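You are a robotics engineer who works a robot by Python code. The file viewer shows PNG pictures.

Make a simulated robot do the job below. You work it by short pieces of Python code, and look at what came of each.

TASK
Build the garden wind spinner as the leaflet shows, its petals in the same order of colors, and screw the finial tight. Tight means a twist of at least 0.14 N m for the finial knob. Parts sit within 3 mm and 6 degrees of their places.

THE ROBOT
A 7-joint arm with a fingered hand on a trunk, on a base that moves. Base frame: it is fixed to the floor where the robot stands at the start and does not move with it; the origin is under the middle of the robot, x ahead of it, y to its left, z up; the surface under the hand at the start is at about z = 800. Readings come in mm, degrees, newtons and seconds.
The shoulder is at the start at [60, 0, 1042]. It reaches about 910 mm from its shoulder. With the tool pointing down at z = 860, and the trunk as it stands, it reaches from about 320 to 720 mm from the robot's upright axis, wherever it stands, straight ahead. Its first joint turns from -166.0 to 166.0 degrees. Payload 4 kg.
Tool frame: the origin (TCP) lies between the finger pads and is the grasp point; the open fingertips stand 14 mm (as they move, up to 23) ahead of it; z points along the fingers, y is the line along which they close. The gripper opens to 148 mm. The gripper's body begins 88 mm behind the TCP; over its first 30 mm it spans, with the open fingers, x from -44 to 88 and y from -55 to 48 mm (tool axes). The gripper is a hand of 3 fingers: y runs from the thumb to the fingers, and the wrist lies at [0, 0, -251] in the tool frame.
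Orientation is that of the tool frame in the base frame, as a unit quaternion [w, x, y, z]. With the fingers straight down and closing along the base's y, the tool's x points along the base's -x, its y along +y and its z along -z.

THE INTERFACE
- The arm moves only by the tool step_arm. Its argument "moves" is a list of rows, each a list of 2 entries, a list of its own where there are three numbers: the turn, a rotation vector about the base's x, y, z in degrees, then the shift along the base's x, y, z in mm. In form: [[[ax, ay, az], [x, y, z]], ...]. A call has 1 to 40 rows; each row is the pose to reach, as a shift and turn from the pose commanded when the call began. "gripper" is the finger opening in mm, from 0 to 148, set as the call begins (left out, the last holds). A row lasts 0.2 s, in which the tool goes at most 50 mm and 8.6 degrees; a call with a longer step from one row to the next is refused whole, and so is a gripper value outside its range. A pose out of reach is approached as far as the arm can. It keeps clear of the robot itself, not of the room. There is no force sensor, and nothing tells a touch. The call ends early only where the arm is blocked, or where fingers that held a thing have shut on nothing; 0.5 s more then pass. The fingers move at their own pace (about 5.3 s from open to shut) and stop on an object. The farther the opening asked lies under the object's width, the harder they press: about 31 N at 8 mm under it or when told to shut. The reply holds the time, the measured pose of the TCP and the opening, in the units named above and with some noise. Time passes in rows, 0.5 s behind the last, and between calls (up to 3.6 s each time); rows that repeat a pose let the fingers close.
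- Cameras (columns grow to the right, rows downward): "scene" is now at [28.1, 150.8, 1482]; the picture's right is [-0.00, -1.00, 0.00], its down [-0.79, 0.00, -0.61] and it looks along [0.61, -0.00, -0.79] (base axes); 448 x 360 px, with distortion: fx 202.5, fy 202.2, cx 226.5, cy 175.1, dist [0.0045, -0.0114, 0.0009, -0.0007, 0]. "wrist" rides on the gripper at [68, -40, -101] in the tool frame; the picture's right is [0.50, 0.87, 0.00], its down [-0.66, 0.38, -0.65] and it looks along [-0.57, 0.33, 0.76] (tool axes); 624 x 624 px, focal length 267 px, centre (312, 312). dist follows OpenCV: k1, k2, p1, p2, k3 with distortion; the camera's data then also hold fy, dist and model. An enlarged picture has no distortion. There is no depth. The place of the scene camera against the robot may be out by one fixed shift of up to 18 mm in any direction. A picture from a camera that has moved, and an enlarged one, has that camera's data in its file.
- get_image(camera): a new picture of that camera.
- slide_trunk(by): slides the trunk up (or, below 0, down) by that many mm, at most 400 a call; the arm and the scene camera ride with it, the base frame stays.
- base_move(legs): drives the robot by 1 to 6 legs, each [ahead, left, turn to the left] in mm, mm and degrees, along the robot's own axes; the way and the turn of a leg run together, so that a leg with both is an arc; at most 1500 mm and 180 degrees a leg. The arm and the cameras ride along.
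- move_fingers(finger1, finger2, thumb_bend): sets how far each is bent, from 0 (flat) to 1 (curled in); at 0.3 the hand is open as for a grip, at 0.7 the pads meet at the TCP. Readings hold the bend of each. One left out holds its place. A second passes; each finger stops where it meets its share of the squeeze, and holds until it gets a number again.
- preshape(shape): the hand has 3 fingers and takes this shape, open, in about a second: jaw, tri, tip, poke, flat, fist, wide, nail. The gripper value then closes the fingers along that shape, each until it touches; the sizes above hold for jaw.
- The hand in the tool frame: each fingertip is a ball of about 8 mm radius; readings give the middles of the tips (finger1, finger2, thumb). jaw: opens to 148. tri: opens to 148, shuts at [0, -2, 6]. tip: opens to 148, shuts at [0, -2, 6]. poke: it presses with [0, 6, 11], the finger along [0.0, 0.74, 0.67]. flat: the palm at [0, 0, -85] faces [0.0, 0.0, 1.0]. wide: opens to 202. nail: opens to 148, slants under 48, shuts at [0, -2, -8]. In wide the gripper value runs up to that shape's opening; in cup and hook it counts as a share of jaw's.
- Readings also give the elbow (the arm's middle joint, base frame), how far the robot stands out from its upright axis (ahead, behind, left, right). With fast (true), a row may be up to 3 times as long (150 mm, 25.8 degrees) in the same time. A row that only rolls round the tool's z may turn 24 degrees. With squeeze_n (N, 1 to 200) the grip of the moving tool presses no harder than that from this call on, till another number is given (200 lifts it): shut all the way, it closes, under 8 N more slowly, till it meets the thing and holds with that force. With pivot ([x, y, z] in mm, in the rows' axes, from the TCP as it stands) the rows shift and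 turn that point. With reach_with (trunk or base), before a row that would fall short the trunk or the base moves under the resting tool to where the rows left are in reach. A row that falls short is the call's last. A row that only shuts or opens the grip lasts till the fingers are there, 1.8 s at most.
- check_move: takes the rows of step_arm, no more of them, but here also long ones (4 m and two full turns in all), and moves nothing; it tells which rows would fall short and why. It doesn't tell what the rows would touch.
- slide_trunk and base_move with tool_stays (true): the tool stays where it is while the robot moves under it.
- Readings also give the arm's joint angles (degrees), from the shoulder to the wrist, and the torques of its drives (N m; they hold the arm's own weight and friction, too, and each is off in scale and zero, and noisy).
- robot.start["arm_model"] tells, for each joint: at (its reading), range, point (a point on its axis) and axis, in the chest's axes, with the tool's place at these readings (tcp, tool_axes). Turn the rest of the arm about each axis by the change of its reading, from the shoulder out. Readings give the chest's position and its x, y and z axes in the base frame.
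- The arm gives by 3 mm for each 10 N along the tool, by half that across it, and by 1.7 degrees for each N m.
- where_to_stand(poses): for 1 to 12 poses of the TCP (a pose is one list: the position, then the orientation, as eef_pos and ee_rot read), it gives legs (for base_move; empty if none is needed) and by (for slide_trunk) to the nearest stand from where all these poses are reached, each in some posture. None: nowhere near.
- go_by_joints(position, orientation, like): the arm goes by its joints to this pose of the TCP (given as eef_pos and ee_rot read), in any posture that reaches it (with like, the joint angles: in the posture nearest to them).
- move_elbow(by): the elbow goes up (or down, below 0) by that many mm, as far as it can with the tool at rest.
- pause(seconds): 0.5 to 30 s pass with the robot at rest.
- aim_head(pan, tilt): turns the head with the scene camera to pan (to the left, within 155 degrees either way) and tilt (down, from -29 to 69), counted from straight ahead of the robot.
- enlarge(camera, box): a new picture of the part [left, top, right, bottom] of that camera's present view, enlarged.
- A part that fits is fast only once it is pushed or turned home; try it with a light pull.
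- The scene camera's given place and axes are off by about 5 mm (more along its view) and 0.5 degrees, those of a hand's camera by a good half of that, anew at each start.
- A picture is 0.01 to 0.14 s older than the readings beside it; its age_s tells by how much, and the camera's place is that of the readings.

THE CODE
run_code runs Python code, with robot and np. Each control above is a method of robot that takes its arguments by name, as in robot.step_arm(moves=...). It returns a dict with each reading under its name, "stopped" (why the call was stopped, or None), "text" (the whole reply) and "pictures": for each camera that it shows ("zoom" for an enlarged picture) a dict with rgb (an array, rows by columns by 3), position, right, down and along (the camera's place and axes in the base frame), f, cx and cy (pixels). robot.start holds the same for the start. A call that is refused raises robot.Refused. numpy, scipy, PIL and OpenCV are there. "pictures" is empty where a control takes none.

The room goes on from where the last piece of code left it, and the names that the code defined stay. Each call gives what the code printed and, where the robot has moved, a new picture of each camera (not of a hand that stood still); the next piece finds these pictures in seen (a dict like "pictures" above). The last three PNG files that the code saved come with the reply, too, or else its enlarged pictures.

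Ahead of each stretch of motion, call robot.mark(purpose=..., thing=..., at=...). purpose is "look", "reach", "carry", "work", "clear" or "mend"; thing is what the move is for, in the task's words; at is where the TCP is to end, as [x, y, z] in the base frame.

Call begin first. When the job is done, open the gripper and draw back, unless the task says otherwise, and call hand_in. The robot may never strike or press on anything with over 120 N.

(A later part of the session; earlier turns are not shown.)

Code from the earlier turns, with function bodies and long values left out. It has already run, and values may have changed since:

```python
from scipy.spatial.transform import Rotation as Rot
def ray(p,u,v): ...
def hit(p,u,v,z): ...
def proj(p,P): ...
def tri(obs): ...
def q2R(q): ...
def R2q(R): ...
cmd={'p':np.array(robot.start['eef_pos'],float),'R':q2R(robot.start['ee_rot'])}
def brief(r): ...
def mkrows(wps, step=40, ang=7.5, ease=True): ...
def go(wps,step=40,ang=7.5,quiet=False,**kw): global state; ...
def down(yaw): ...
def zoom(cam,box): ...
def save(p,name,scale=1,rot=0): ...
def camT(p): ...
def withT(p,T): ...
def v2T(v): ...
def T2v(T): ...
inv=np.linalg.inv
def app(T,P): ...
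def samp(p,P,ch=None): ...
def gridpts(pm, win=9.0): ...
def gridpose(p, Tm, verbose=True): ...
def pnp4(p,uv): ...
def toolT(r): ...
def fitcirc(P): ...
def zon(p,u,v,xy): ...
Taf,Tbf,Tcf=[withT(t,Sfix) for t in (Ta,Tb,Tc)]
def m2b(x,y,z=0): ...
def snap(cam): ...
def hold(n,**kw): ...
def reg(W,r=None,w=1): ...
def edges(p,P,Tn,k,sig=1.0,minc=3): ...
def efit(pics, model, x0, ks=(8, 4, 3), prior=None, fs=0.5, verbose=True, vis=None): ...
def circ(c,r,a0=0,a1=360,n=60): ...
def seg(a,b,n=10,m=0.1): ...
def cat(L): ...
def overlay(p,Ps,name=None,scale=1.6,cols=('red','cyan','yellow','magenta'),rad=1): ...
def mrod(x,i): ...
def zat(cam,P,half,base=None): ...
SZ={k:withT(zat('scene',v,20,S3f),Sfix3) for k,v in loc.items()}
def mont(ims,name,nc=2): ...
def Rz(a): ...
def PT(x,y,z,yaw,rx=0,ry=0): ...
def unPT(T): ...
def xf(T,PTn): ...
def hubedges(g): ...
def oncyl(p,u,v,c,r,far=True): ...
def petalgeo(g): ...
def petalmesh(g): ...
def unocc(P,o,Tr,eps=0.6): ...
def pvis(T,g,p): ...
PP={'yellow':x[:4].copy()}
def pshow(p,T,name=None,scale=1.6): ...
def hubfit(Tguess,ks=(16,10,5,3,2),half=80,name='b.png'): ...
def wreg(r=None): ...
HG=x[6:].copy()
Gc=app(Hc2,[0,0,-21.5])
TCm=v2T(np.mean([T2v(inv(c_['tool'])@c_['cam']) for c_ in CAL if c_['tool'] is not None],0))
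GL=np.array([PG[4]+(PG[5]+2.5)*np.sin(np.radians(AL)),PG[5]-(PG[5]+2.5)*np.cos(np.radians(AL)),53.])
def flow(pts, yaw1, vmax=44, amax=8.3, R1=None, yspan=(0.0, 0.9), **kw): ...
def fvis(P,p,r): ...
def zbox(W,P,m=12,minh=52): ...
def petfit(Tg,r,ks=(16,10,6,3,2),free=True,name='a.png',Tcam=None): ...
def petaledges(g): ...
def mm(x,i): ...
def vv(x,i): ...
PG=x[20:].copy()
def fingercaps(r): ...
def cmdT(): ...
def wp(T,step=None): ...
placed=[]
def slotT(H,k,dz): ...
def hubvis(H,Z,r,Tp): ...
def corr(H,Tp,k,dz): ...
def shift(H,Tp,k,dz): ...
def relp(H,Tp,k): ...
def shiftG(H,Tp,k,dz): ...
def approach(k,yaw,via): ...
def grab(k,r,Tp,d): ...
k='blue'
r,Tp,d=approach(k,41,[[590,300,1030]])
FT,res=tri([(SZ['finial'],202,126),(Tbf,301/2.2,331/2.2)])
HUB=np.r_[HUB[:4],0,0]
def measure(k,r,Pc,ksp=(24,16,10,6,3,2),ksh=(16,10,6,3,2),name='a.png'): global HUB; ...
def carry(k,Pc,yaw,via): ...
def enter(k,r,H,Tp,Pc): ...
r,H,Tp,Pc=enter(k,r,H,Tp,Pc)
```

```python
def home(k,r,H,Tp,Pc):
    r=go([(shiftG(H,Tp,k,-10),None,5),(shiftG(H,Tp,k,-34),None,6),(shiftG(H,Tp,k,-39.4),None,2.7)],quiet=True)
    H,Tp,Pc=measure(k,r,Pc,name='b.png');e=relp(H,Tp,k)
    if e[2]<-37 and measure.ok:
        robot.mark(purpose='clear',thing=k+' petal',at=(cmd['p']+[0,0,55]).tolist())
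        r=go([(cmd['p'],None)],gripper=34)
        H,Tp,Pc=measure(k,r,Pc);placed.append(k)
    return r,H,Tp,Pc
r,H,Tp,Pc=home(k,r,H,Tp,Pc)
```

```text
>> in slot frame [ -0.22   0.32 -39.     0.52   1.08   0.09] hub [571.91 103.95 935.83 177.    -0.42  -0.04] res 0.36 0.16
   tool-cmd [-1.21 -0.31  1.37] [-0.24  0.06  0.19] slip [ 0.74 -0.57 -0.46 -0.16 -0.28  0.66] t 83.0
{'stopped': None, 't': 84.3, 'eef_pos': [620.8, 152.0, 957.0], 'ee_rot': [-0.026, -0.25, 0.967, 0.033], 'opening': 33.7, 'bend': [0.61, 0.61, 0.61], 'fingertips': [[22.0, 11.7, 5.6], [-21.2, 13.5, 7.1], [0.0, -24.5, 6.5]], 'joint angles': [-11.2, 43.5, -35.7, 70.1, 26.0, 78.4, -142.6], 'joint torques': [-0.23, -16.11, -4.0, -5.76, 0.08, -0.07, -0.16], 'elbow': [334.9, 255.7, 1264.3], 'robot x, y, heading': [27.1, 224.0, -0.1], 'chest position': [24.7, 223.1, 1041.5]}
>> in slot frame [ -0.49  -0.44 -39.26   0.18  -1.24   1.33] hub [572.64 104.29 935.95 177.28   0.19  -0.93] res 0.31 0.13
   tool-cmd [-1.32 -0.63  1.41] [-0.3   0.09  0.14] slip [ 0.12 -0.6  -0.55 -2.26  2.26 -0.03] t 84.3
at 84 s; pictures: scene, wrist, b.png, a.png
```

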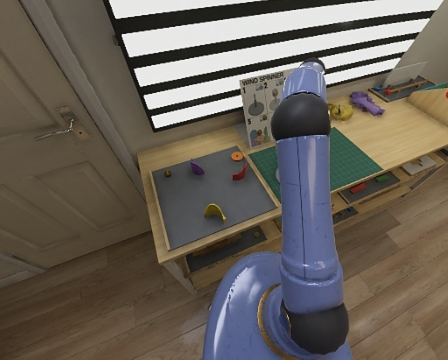

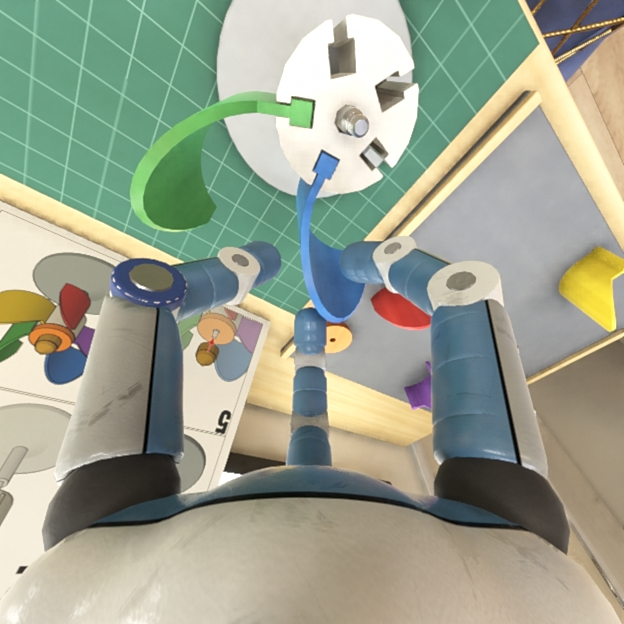

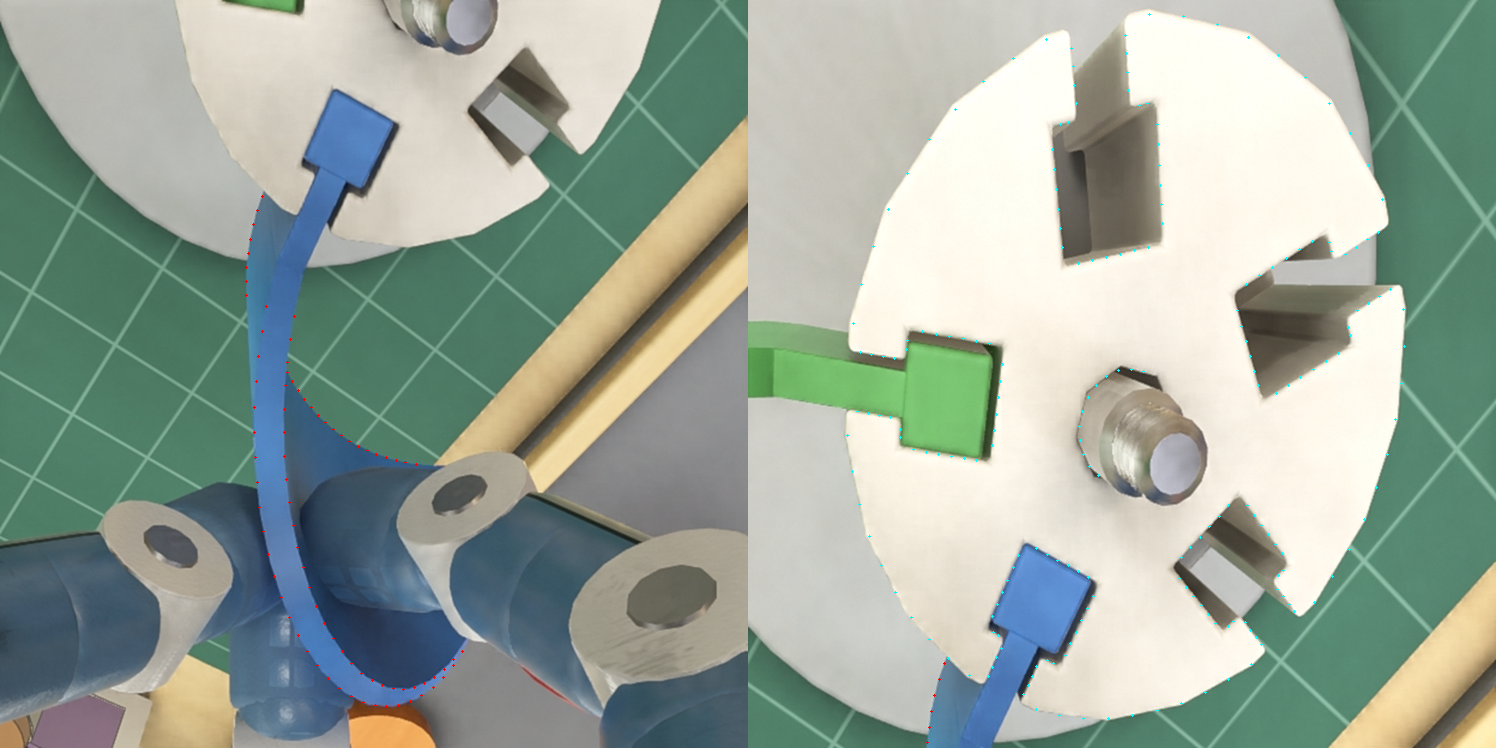

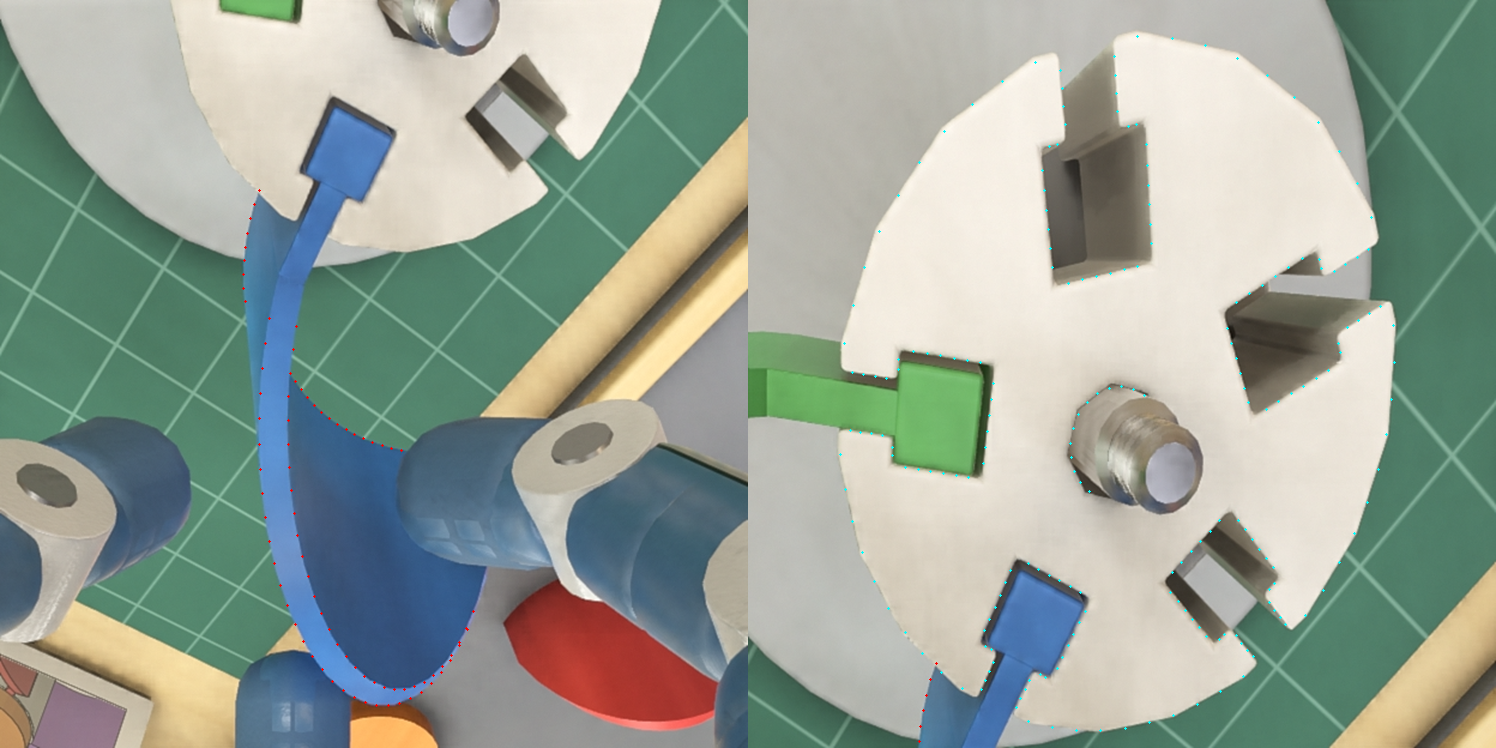

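```python
k='yellow'
r,Tp,d=approach(k,25.5,[[540,260,1025]])
assert np.linalg.norm(d[:2])<5 and abs(d[2]+41)<4 and np.median(abs(efit.last.fun))<0.5
r,Pc=grab(k,r,Tp,d)
```

```text
{'stopped': None, 't': 87.4, 'eef_pos': [402.1, 424.0, 909.9], 'ee_rot': [0.002, -0.22, 0.975, -0.001], 'opening': 33.8, 'bend': [0.61, 0.61, 0.61], 'fingertips': [[22.0, 11.7, 5.6], [-21.2, 13.5, 7.1], [0.0, -24.5, 6.5]], 'joint angles': [-60.1, 16.2, -31.7, 120.1, 11.4, 46.5, -93.7], 'joint torques': [-0.58, -9.08, -2.11, -5.54, 0.02, -0.03, -0.1], 'elbow': [165.6, 322.3, 1355.9], 'robot x, y, heading': [27.1, 224.0, -0.1], 'chest position': [24.5, 223.1, 1041.9]}
n [177] med res 0.15 x [364.5  385.63 808.41  25.56   0.17   0.09]
to go [  1.36  -0.3  -42.79]
n [177] med res 0.16 x [365.65 386.06 807.67  25.48   0.23  -0.  ]
to go [-1.87 -0.63  0.43]
{'stopped': None, 't': 90.4, 'eef_pos': [403.2, 422.5, 866.7], 'ee_rot': [0.002, -0.22, 0.975, -0.001], 'opening': 2.3, 'bend': [0.69, 0.71, 0.7], 'fingertips': [[9.1, 3.8, 5.0], [-5.9, 3.0, 5.1], [-0.5, -6.6, 5.5]], 'joint angles': [-56.7, 21.4, -28.6, 122.3, 15.7, 39.7, -97.6], 'joint torques': [-0.24, -9.92, -2.33, -4.64, 0.07, -0.13, -0.15], 'elbow': [182.5, 344.2, 1345.0], 'robot x, y, heading': [27.1, 224.0, -0.1], 'chest position': [24.7, 223.2, 1041.9]}
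n [173] med res 0.2 x [364.93 384.38 809.59  25.75  -1.23  -0.56]
{'stopped': None, 't': 91.7, 'eef_pos': [402.7, 423.3, 907.0], 'ee_rot': [0.002, -0.22, 0.975, -0.002], 'opening': 2.7, 'bend': [0.69, 0.71, 0.7], 'fingertips': [[9.1, 3.8, 5.0], [-5.9, 3.0, 5.1], [-0.5, -6.6, 5.5]], 'joint angles': [-58.4, 16.3, -30.2, 120.3, 11.1, 46.0, -93.7], 'joint torques': [0.09, -9.41, -2.08, -4.78, 0.08, -0.16, -0.17], 'elbow': [166.3, 319.1, 1357.7], 'robot x, y, heading': [27.1, 224.0, -0.1], 'chest position': [24.8, 223.4, 1041.9]}
n [172] med res 0.21 x [365.09 384.16 850.71  25.97  -1.31  -0.98]
slip [ 0.28 -0.41 -0.15 -0.09 -0.26  0.27]
at 92 s; pictures: scene, wrist, a.png, b.png
```

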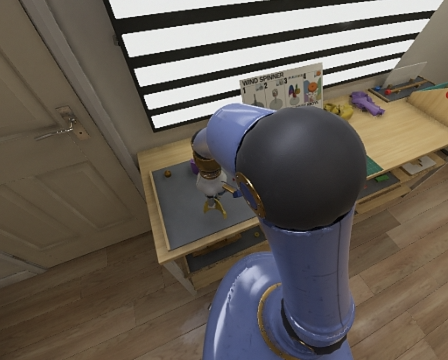

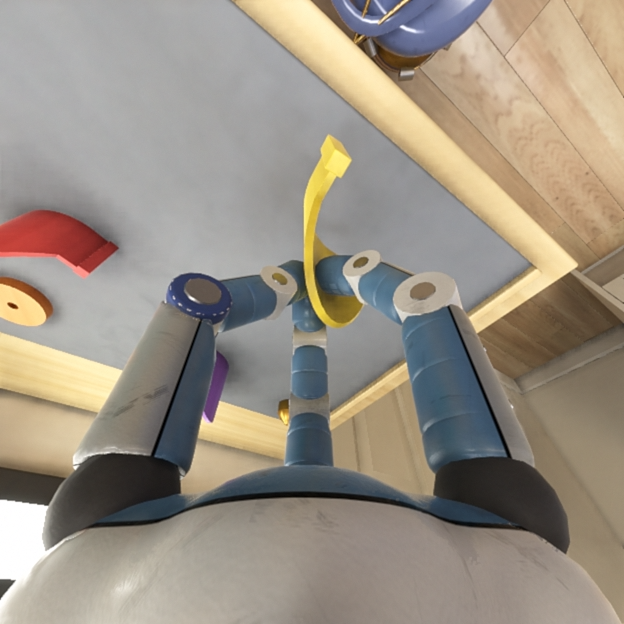

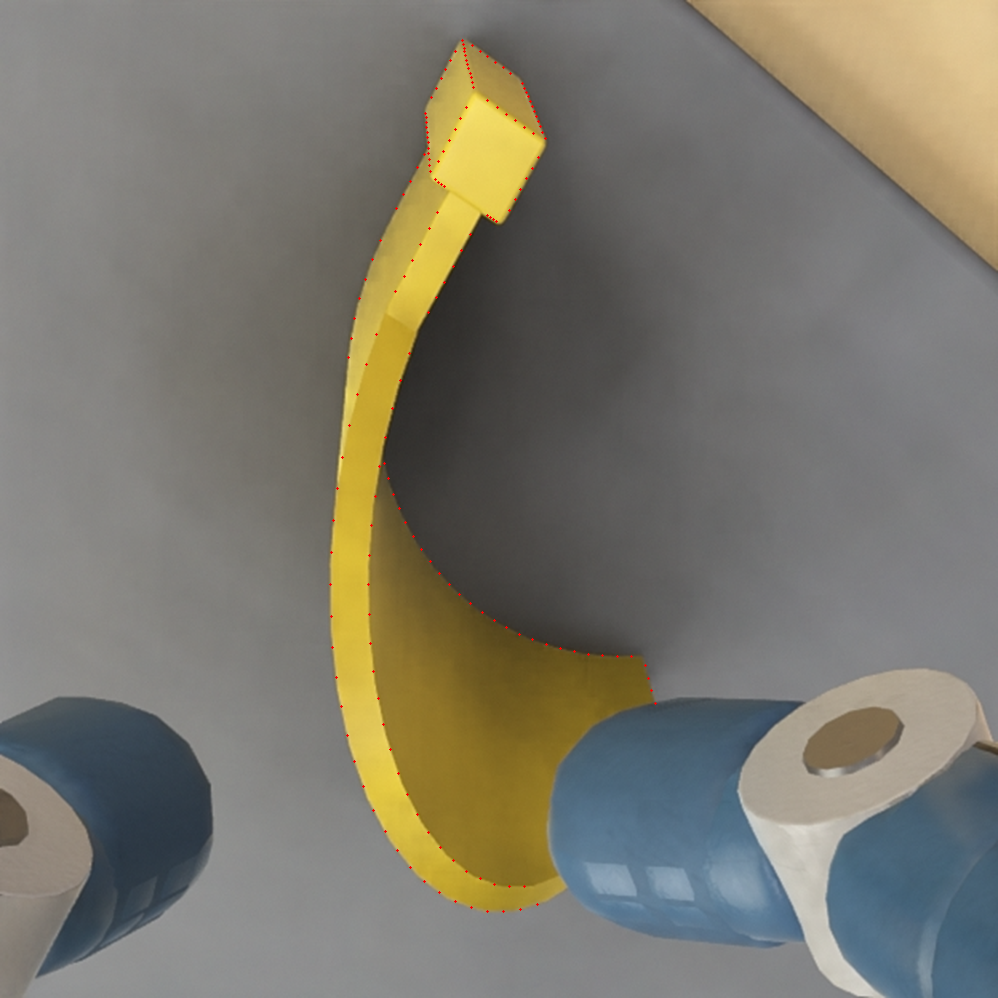

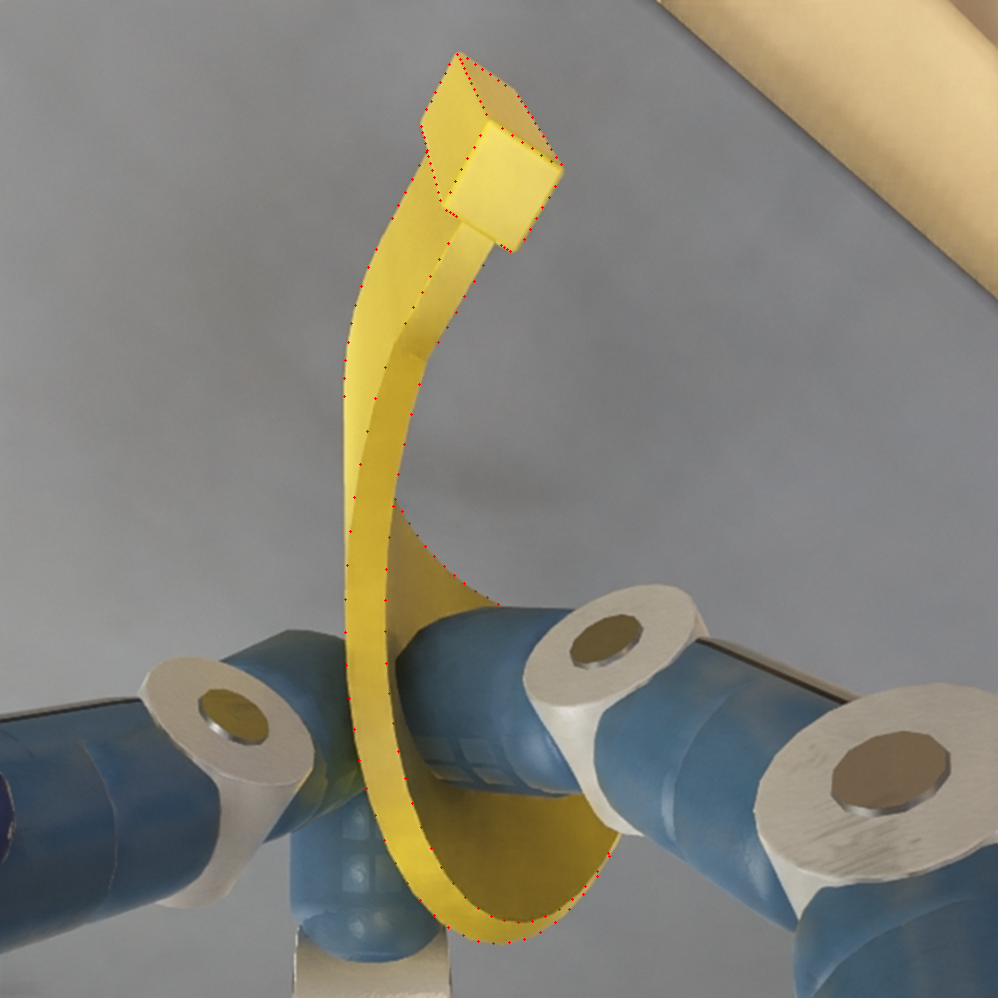

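```python
r,H,Tp,Pc=carry(k,Pc,-111,[[440,260,1050],[500,80,1055]])
if measure.ok:
    r=go([wp(corr(H,Tp,k,6),4),wp(corr(H,Tp,k,2.2),1.5)],quiet=True)
    H,Tp,Pc=measure(k,r,Pc,name='b.png')
    r,H,Tp,Pc=enter(k,r,H,Tp,Pc);brief(r)
```

```text
{'stopped': None, 't': 96.6, 'eef_pos': [566.8, 35.5, 1004.5], 'ee_rot': [0.001, 0.825, 0.566, 0.004], 'opening': 2.7, 'bend': [0.69, 0.71, 0.7], 'fingertips': [[9.1, 3.8, 5.0], [-5.9, 3.0, 5.1], [-0.5, -6.6, 5.5]], 'joint angles': [-11.8, 39.7, -55.8, 78.4, 33.0, 78.6, -22.5], 'joint torques': [-0.74, -14.14, -5.17, -5.2, 0.03, -0.17, -0.15], 'elbow': [319.0, 244.3, 1286.5], 'robot x, y, heading': [27.1, 224.0, -0.1], 'chest position': [24.7, 223.2, 1041.5]}
>> in slot frame [ 3.04  1.05 10.02  0.12 -0.36  0.76] hub [572.59 104.55 935.99 177.28   0.91  -1.19] res 0.28 0.29
   tool-cmd [ 0.34 -2.99  0.19] [0.21 0.25 0.05] slip [ 0.1  -0.1  -0.06 -0.08 -0.12  0.06] t 96.6
>> in slot frame [ 0.29 -0.38  3.32  0.08 -0.19 -0.27] hub [572.62 104.51 935.95 177.33   0.61  -1.1 ] res 0.31 0.25
   tool-cmd [ 0.2  -3.25  1.15] [0.27 0.36 0.16] slip [-0.01 -0.05  0.04 -0.07  0.03  0.01] t 97.8
>> in slot frame [ 0.29 -0.48 -4.7  -0.08  0.23 -0.04] hub [572.6  104.54 935.89 177.3    0.79  -1.22] res 0.32 0.24
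   tool-cmd [-0.87 -3.24  1.06] [0.25 0.33 0.15] slip [-0.07  0.43 -0.07  0.32  0.03 -0.18] t 99.3
{'stopped': None, 't': 99.3, 'eef_pos': [564.7, 39.6, 989.8], 'ee_rot': [0.006, 0.824, 0.566, 0.0], 'opening': 2.7, 'bend': [0.69, 0.71, 0.7], 'fingertips': [[9.1, 3.8, 5.0], [-5.9, 3.0, 5.1], [-0.5, -6.6, 5.5]], 'joint angles': [-13.2, 39.7, -55.6, 81.1, 32.7, 75.6, -22.3], 'joint torques': [-0.68, -14.18, -5.25, -5.29, 0.04, -0.15, -0.15], 'elbow': [315.1, 249.3, 1287.8], 'robot x, y, heading': [27.1, 224.0, -0.1], 'chest position': [24.8, 223.1, 1041.5]}
at 99 s; pictures: scene, wrist, b.png, a.png
```

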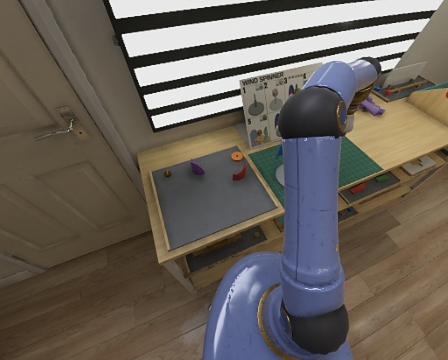

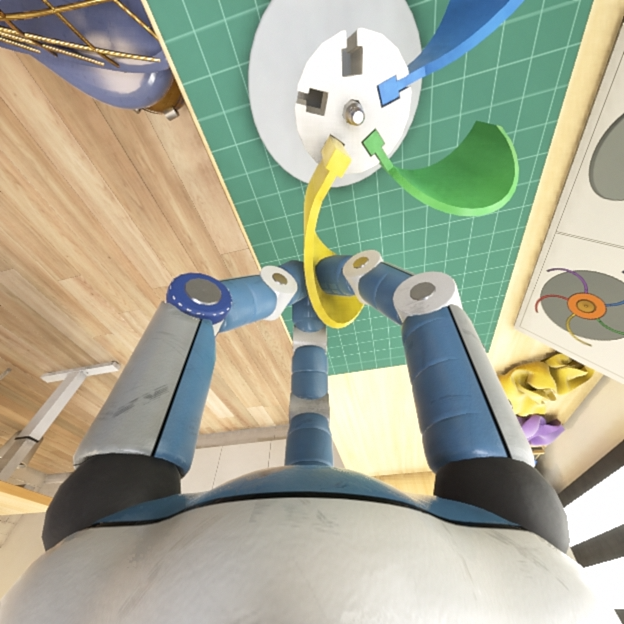

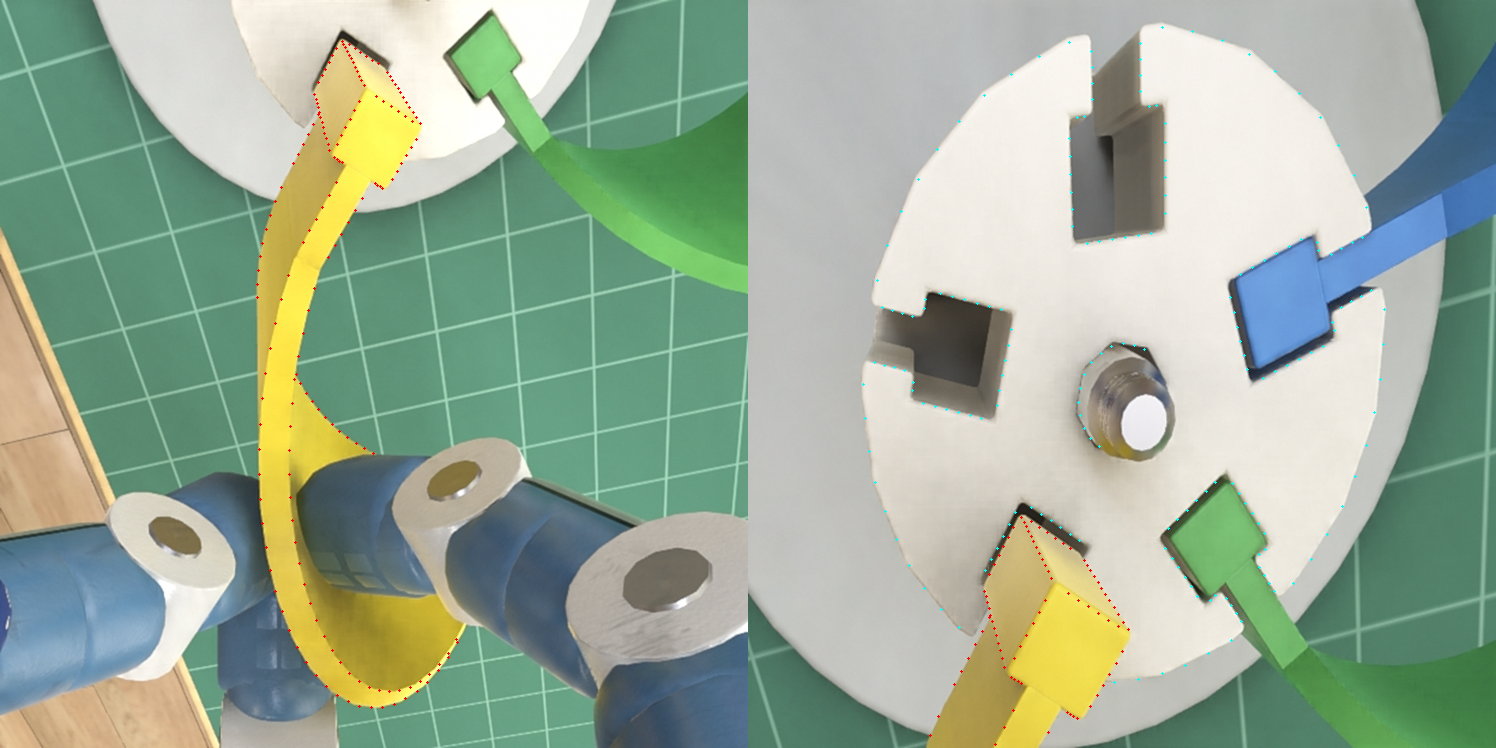

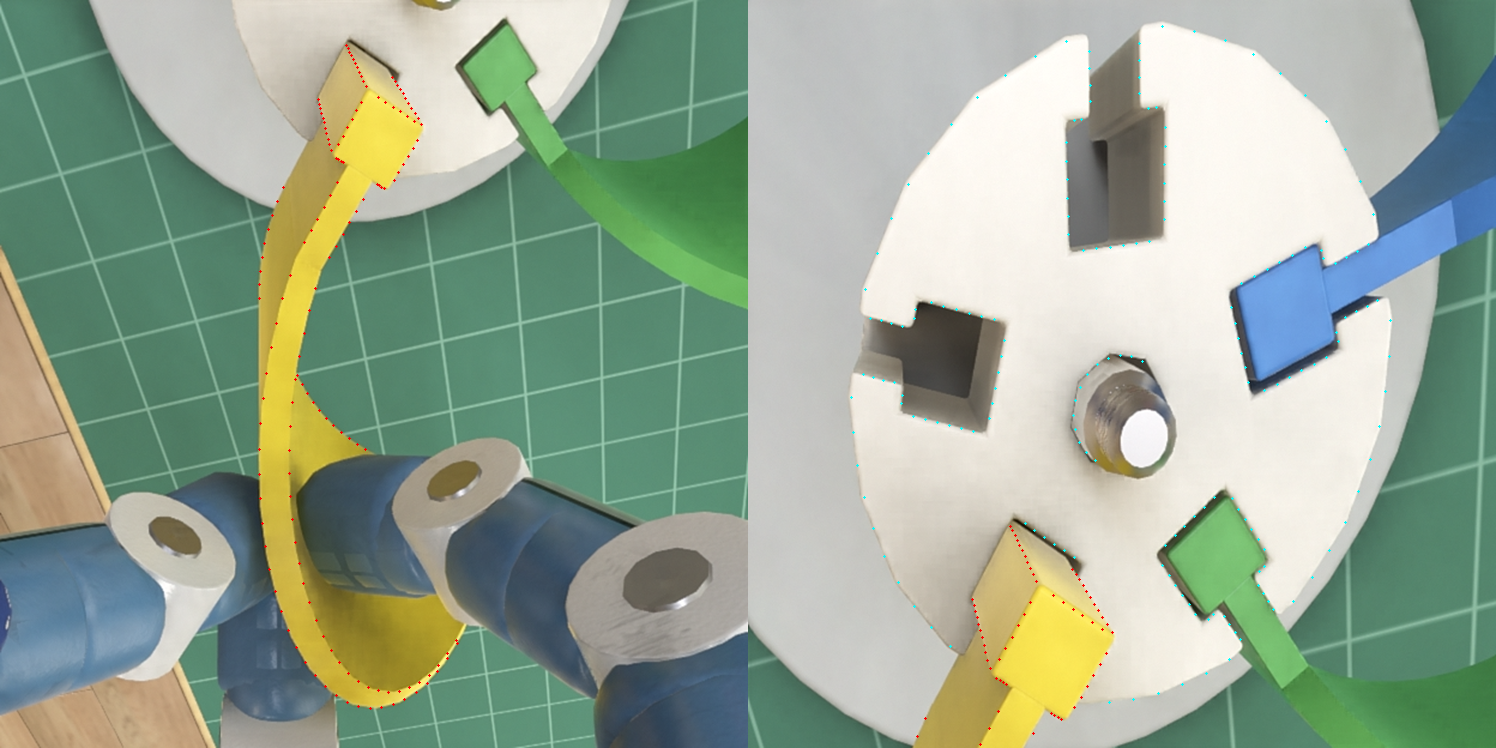

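```python
def home(k,r,H,Tp,Pc):
    r=go([(shiftG(H,Tp,k,-10),None,5),(shiftG(H,Tp,k,-34),None,6),(shiftG(H,Tp,k,-39.4),None,2.7)],quiet=True)
    H,Tp,Pc=measure(k,r,Pc,name='b.png');e=relp(H,Tp,k)
    if e[2]<-37 and measure.ok:
        robot.mark(purpose='clear',thing=k+' petal',at=(cmd['p']+[0,0,55]).tolist())
        r=go([(cmd['p'],None)],gripper=26)
        H,Tp,Pc=measure(k,r,Pc);placed.append(k)
    return r,H,Tp,Pc
r,H,Tp,Pc=home(k,r,H,Tp,Pc)
```

```text
>> in slot frame [  0.2   -0.03 -38.4   -0.23  -0.43  -0.34] hub [572.68 104.3  935.85 177.59   0.12  -0.85] res 0.27 0.14
   tool-cmd [-0.26 -4.06  1.03] [0.27 0.37 0.15] slip [-0.69 -0.77  0.85 -0.46  0.46  0.14] t 101.3
{'stopped': None, 't': 102.7, 'eef_pos': [565.0, 38.8, 955.2], 'ee_rot': [0.005, 0.824, 0.566, -0.001], 'opening': 25.0, 'bend': [0.63, 0.63, 0.63], 'fingertips': [[17.5, 9.7, 6.6], [-17.7, 10.1, 5.9], [-0.5, -21.7, 6.7]], 'joint angles': [-13.3, 42.3, -55.2, 84.3, 35.4, 71.4, -24.4], 'joint torques': [-0.15, -13.99, -5.36, -5.34, 0.1, -0.13, -0.14], 'elbow': [328.5, 252.3, 1276.9], 'robot x, y, heading': [27.1, 224.0, -0.1], 'chest position': [24.7, 223.1, 1041.6]}
>> in slot frame [ -0.8   -0.53 -39.     0.    -1.15   1.36] hub [572.55 104.16 935.83 177.58   0.06  -0.81] res 0.29 0.15
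   tool-cmd [-0.25 -4.04  1.12] [0.26 0.36 0.15] slip [-0.85 -0.58 -0.71 -0.72  1.77  0.24] t 102.7
at 103 s; pictures: scene, wrist, b.png, a.png
```

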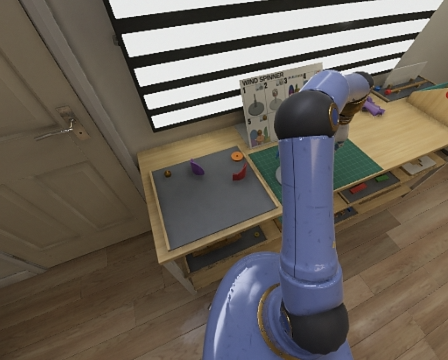

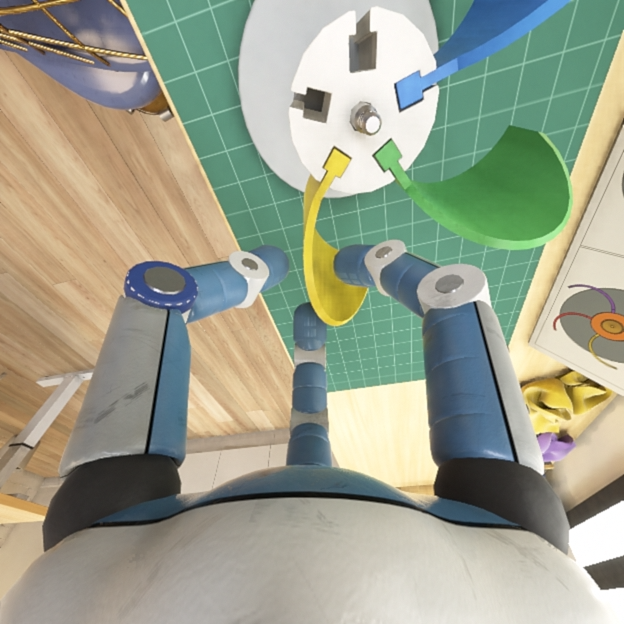

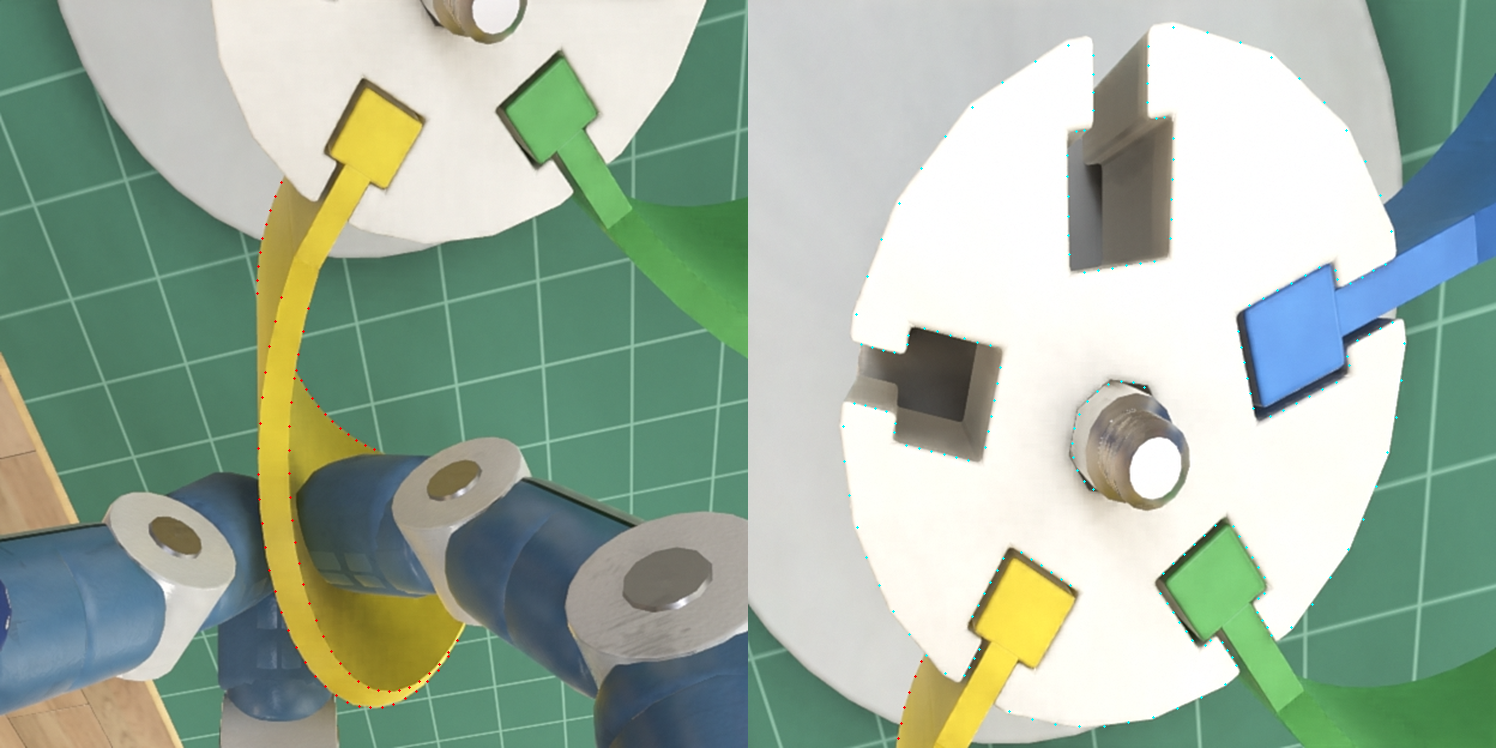

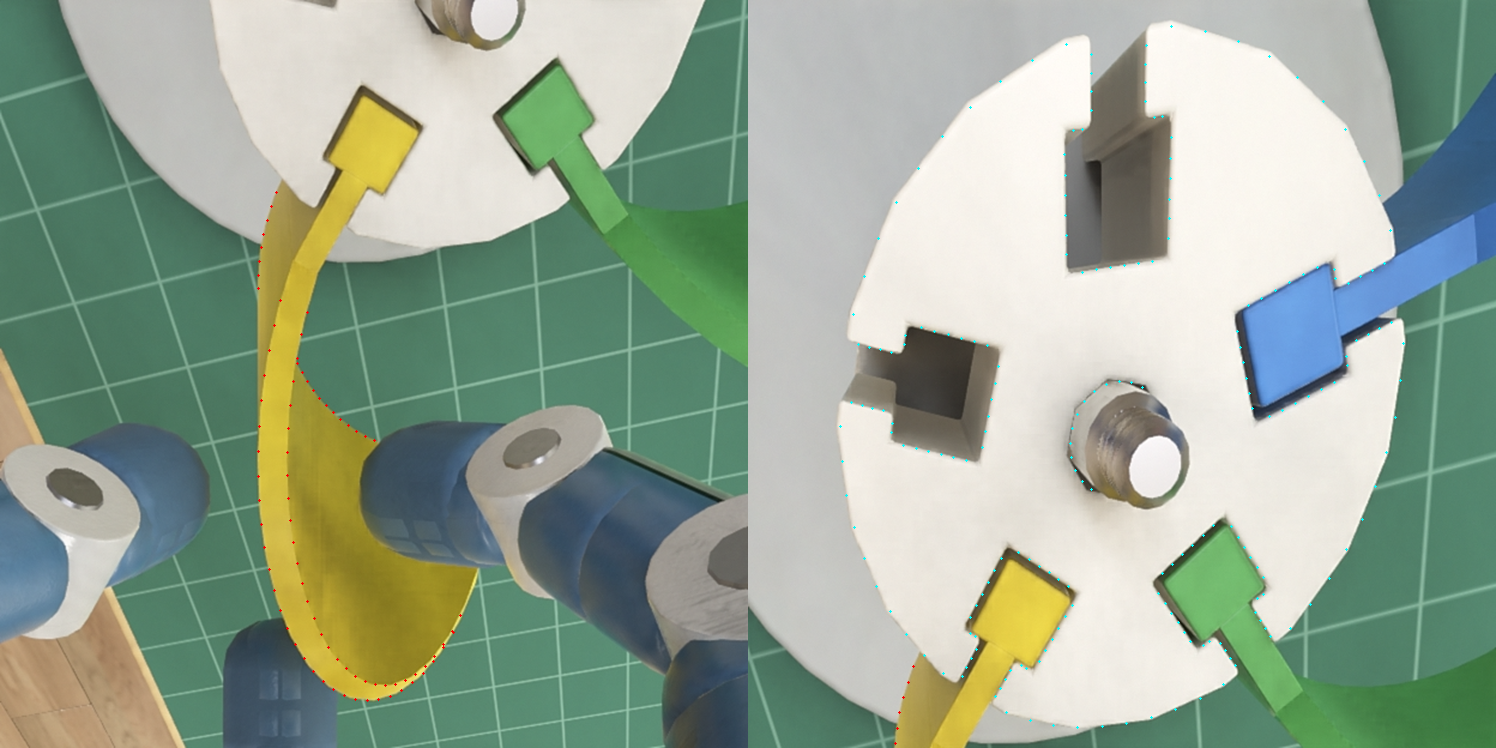

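```python
def approach(k,yaw,via):
    G=app(PT(*PP[k]),GL)+[0,0,6]
    robot.mark(purpose='reach',thing=k+' petal',at=G.tolist())
    r=flow([cmd['p']+[0,0,45],cmd['p']+[0,0,85]]+via+[G+[0,0,110],G+[0,0,42]],yaw,yspan=(0.25,0.92),gripper=31)
    Tp,Z=petfit(PT(*PP[k]),r,ks=(24,16,10,6,3,2),name='a.png')
    d=app(Tp,GL)-app(camT(Z),Gc);print('to go',d)
    return r,Tp,d
k='red'
r,Tp,d=approach(k,-90,[[565,220,1040]])
assert np.linalg.norm(d[:2])<6 and abs(d[2]+41)<4 and np.median(abs(efit.last.fun))<0.5
r,Pc=grab(k,r,Tp,d)
```

```text
{'stopped': None, 't': 105.4, 'eef_pos': [572.1, 300.4, 910.0], 'ee_rot': [0.001, 0.707, 0.707, 0.0], 'opening': 31.2, 'bend': [0.62, 0.62, 0.62], 'fingertips': [[20.0, 10.9, 6.0], [-21.6, 11.7, 5.8], [0.4, -24.2, 6.2]], 'joint angles': [-42.3, 40.4, -49.4, 93.0, 33.7, 62.6, -16.0], 'joint torques': [-0.72, -13.83, -5.17, -4.88, 0.12, -0.17, -0.17], 'elbow': [276.5, 365.0, 1283.5], 'robot x, y, heading': [27.1, 224.0, -0.1], 'chest position': [24.7, 223.2, 1041.9]}
n [101] med res 0.32 x [555.26 356.   811.28 -89.29   0.2    2.74]
to go [ -0.49   2.19 -41.57]
n [175] med res 0.24 x [554.13 356.28 808.88 -89.35   0.07   0.17]
to go [-0.27  0.56 -0.23]
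{'stopped': None, 't': 109.2, 'eef_pos': [571.3, 304.7, 866.9], 'ee_rot': [0.0, 0.707, 0.707, 0.001], 'opening': 2.3, 'bend': [0.69, 0.72, 0.7], 'fingertips': [[6.8, 5.6, 5.7], [-6.4, -0.6, 2.1], [-0.1, -6.3, 4.9]], 'joint angles': [-40.9, 43.7, -46.1, 95.1, 36.3, 57.3, -17.3], 'joint torques': [-0.22, -13.84, -4.81, -4.67, 0.11, -0.1, -0.14], 'elbow': [290.6, 370.1, 1268.3], 'robot x, y, heading': [27.1, 224.0, -0.1], 'chest position': [24.7, 223.2, 1041.9]}
n [170] med res 0.3 x [557.83 352.9  808.67 -95.08  -2.39  -2.6 ]
{'stopped': None, 't': 110.4, 'eef_pos': [572.3, 304.6, 909.5], 'ee_rot': [0.001, 0.708, 0.706, 0.001], 'opening': 2.4, 'bend': [0.7, 0.73, 0.7], 'fingertips': [[6.8, 5.6, 5.7], [-6.4, -0.6, 2.1], [-0.1, -6.3, 4.9]], 'joint angles': [-42.9, 40.5, -49.5, 93.0, 33.9, 62.5, -15.6], 'joint torques': [-0.49, -14.2, -5.18, -5.08, 0.03, -0.01, -0.11], 'elbow': [275.7, 366.4, 1280.9], 'robot x, y, heading': [27.1, 224.0, -0.1], 'chest position': [24.5, 223.2, 1041.8]}
n [150] med res 0.26 x [563.36 350.77 846.44 -98.95  -0.06  -6.89]
slip [ 2.97  4.07 -3.44  1.81 -4.14 -3.79]
at 110 s; pictures: scene, wrist, a.png, b.png
```

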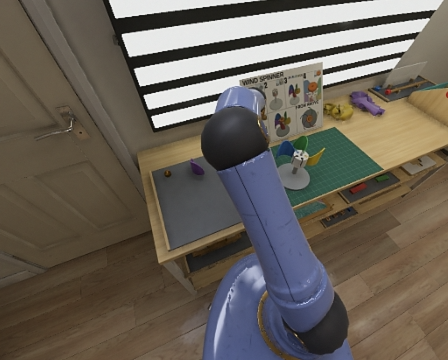

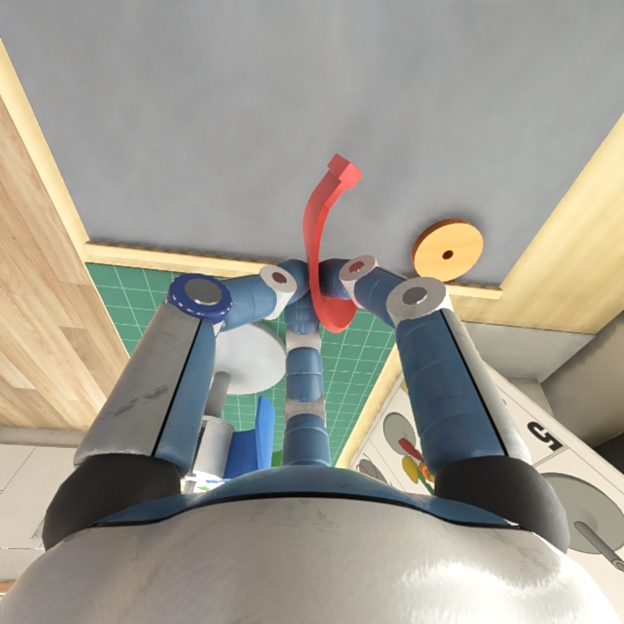

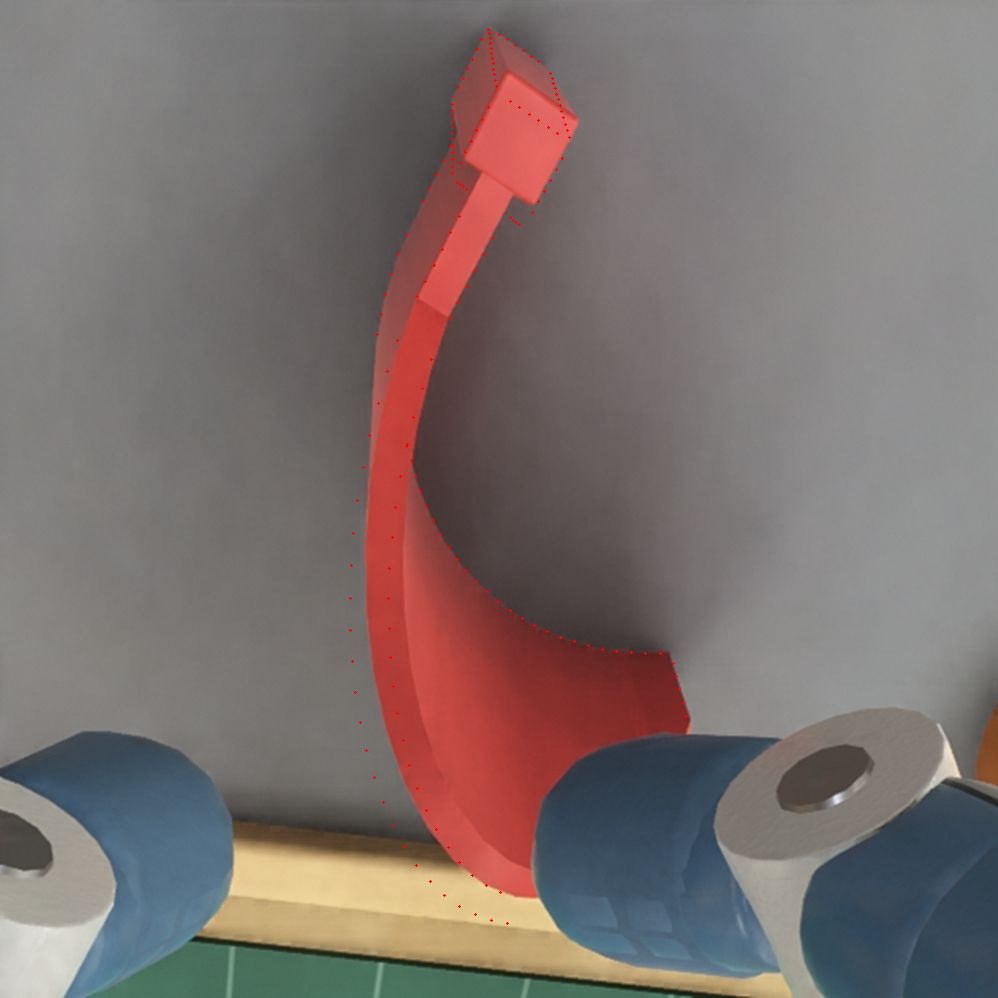

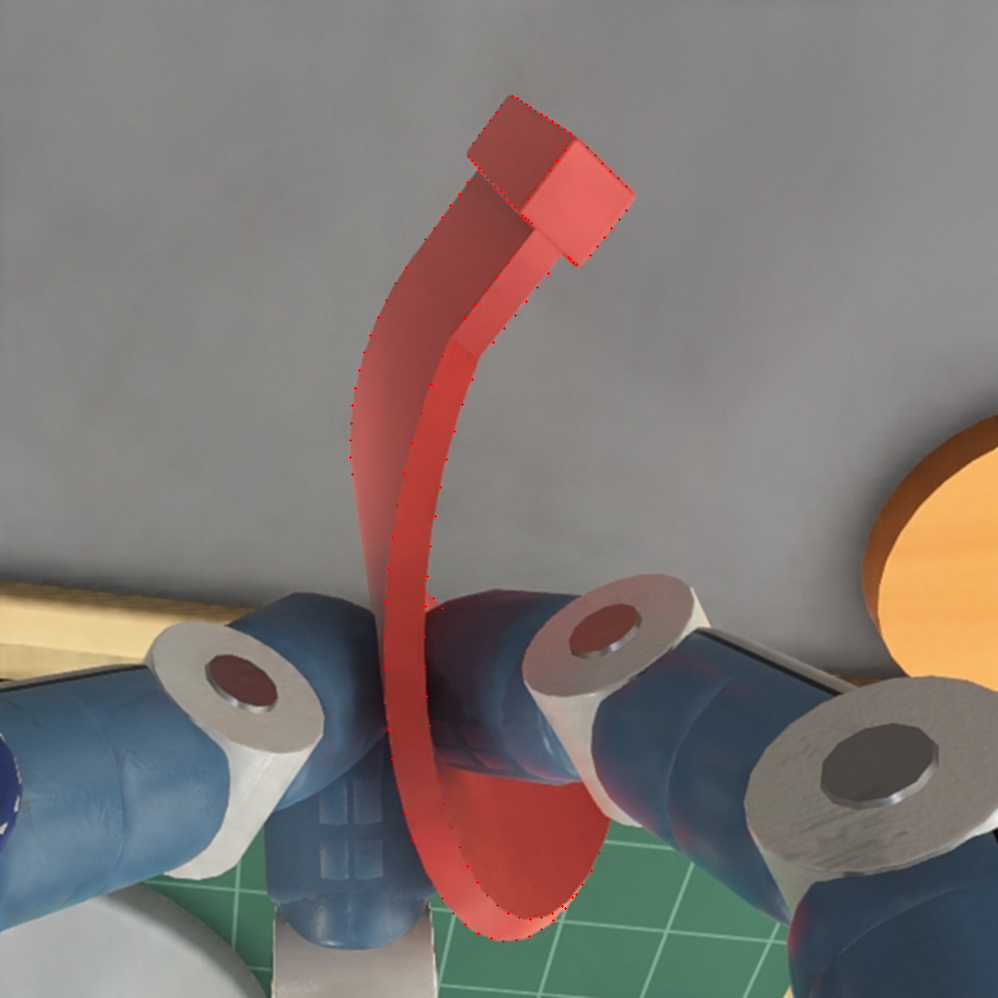

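```python
Zcap=zoom('wrist',[395,198,499,302]);Wcap=wreg(r)
r=flow([cmd['p']+[-5,-3,35],cmd['p']+[-20,-12,70]],-105,vmax=30,yspan=(0.1,1))
Tp3,Z=petfit(camT(snap('wrist'))@Pc,r,ks=(32,24,16,10,6,3,2),name='b.png');print('slip',T2v(inv(Pc)@inv(camT(Z))@Tp3));Pc=inv(camT(Z))@Tp3
```

```text
grid n 20 rms px 0.062
mat by this view [419.12 166.93 801.82   0.05  -0.32 -67.56]
{'stopped': None, 't': 111.6, 'eef_pos': [550.1, 292.7, 979.5], 'ee_rot': [0.0, 0.793, 0.61, 0.002], 'opening': 3.0, 'bend': [0.7, 0.73, 0.69], 'fingertips': [[6.8, 5.6, 5.7], [-5.5, -1.6, 2.0], [-0.1, -6.3, 4.9]], 'joint angles': [-48.1, 33.2, -56.9, 93.1, 29.5, 69.8, 0.1], 'joint torques': [0.0, -11.36, -4.39, -5.88, 0.11, -0.01, -0.18], 'elbow': [240.4, 354.7, 1310.0], 'robot x, y, heading': [27.1, 224.0, -0.1], 'chest position': [24.5, 223.1, 1041.8]}
n [151] med res 0.25 x [ 552.51  339.18  917.95 -114.44   -0.22   -7.03]
slip [ 0.17  0.3  -0.14 -0.25 -0.35 -0.85]
at 112 s; pictures: scene, wrist, b.png
```

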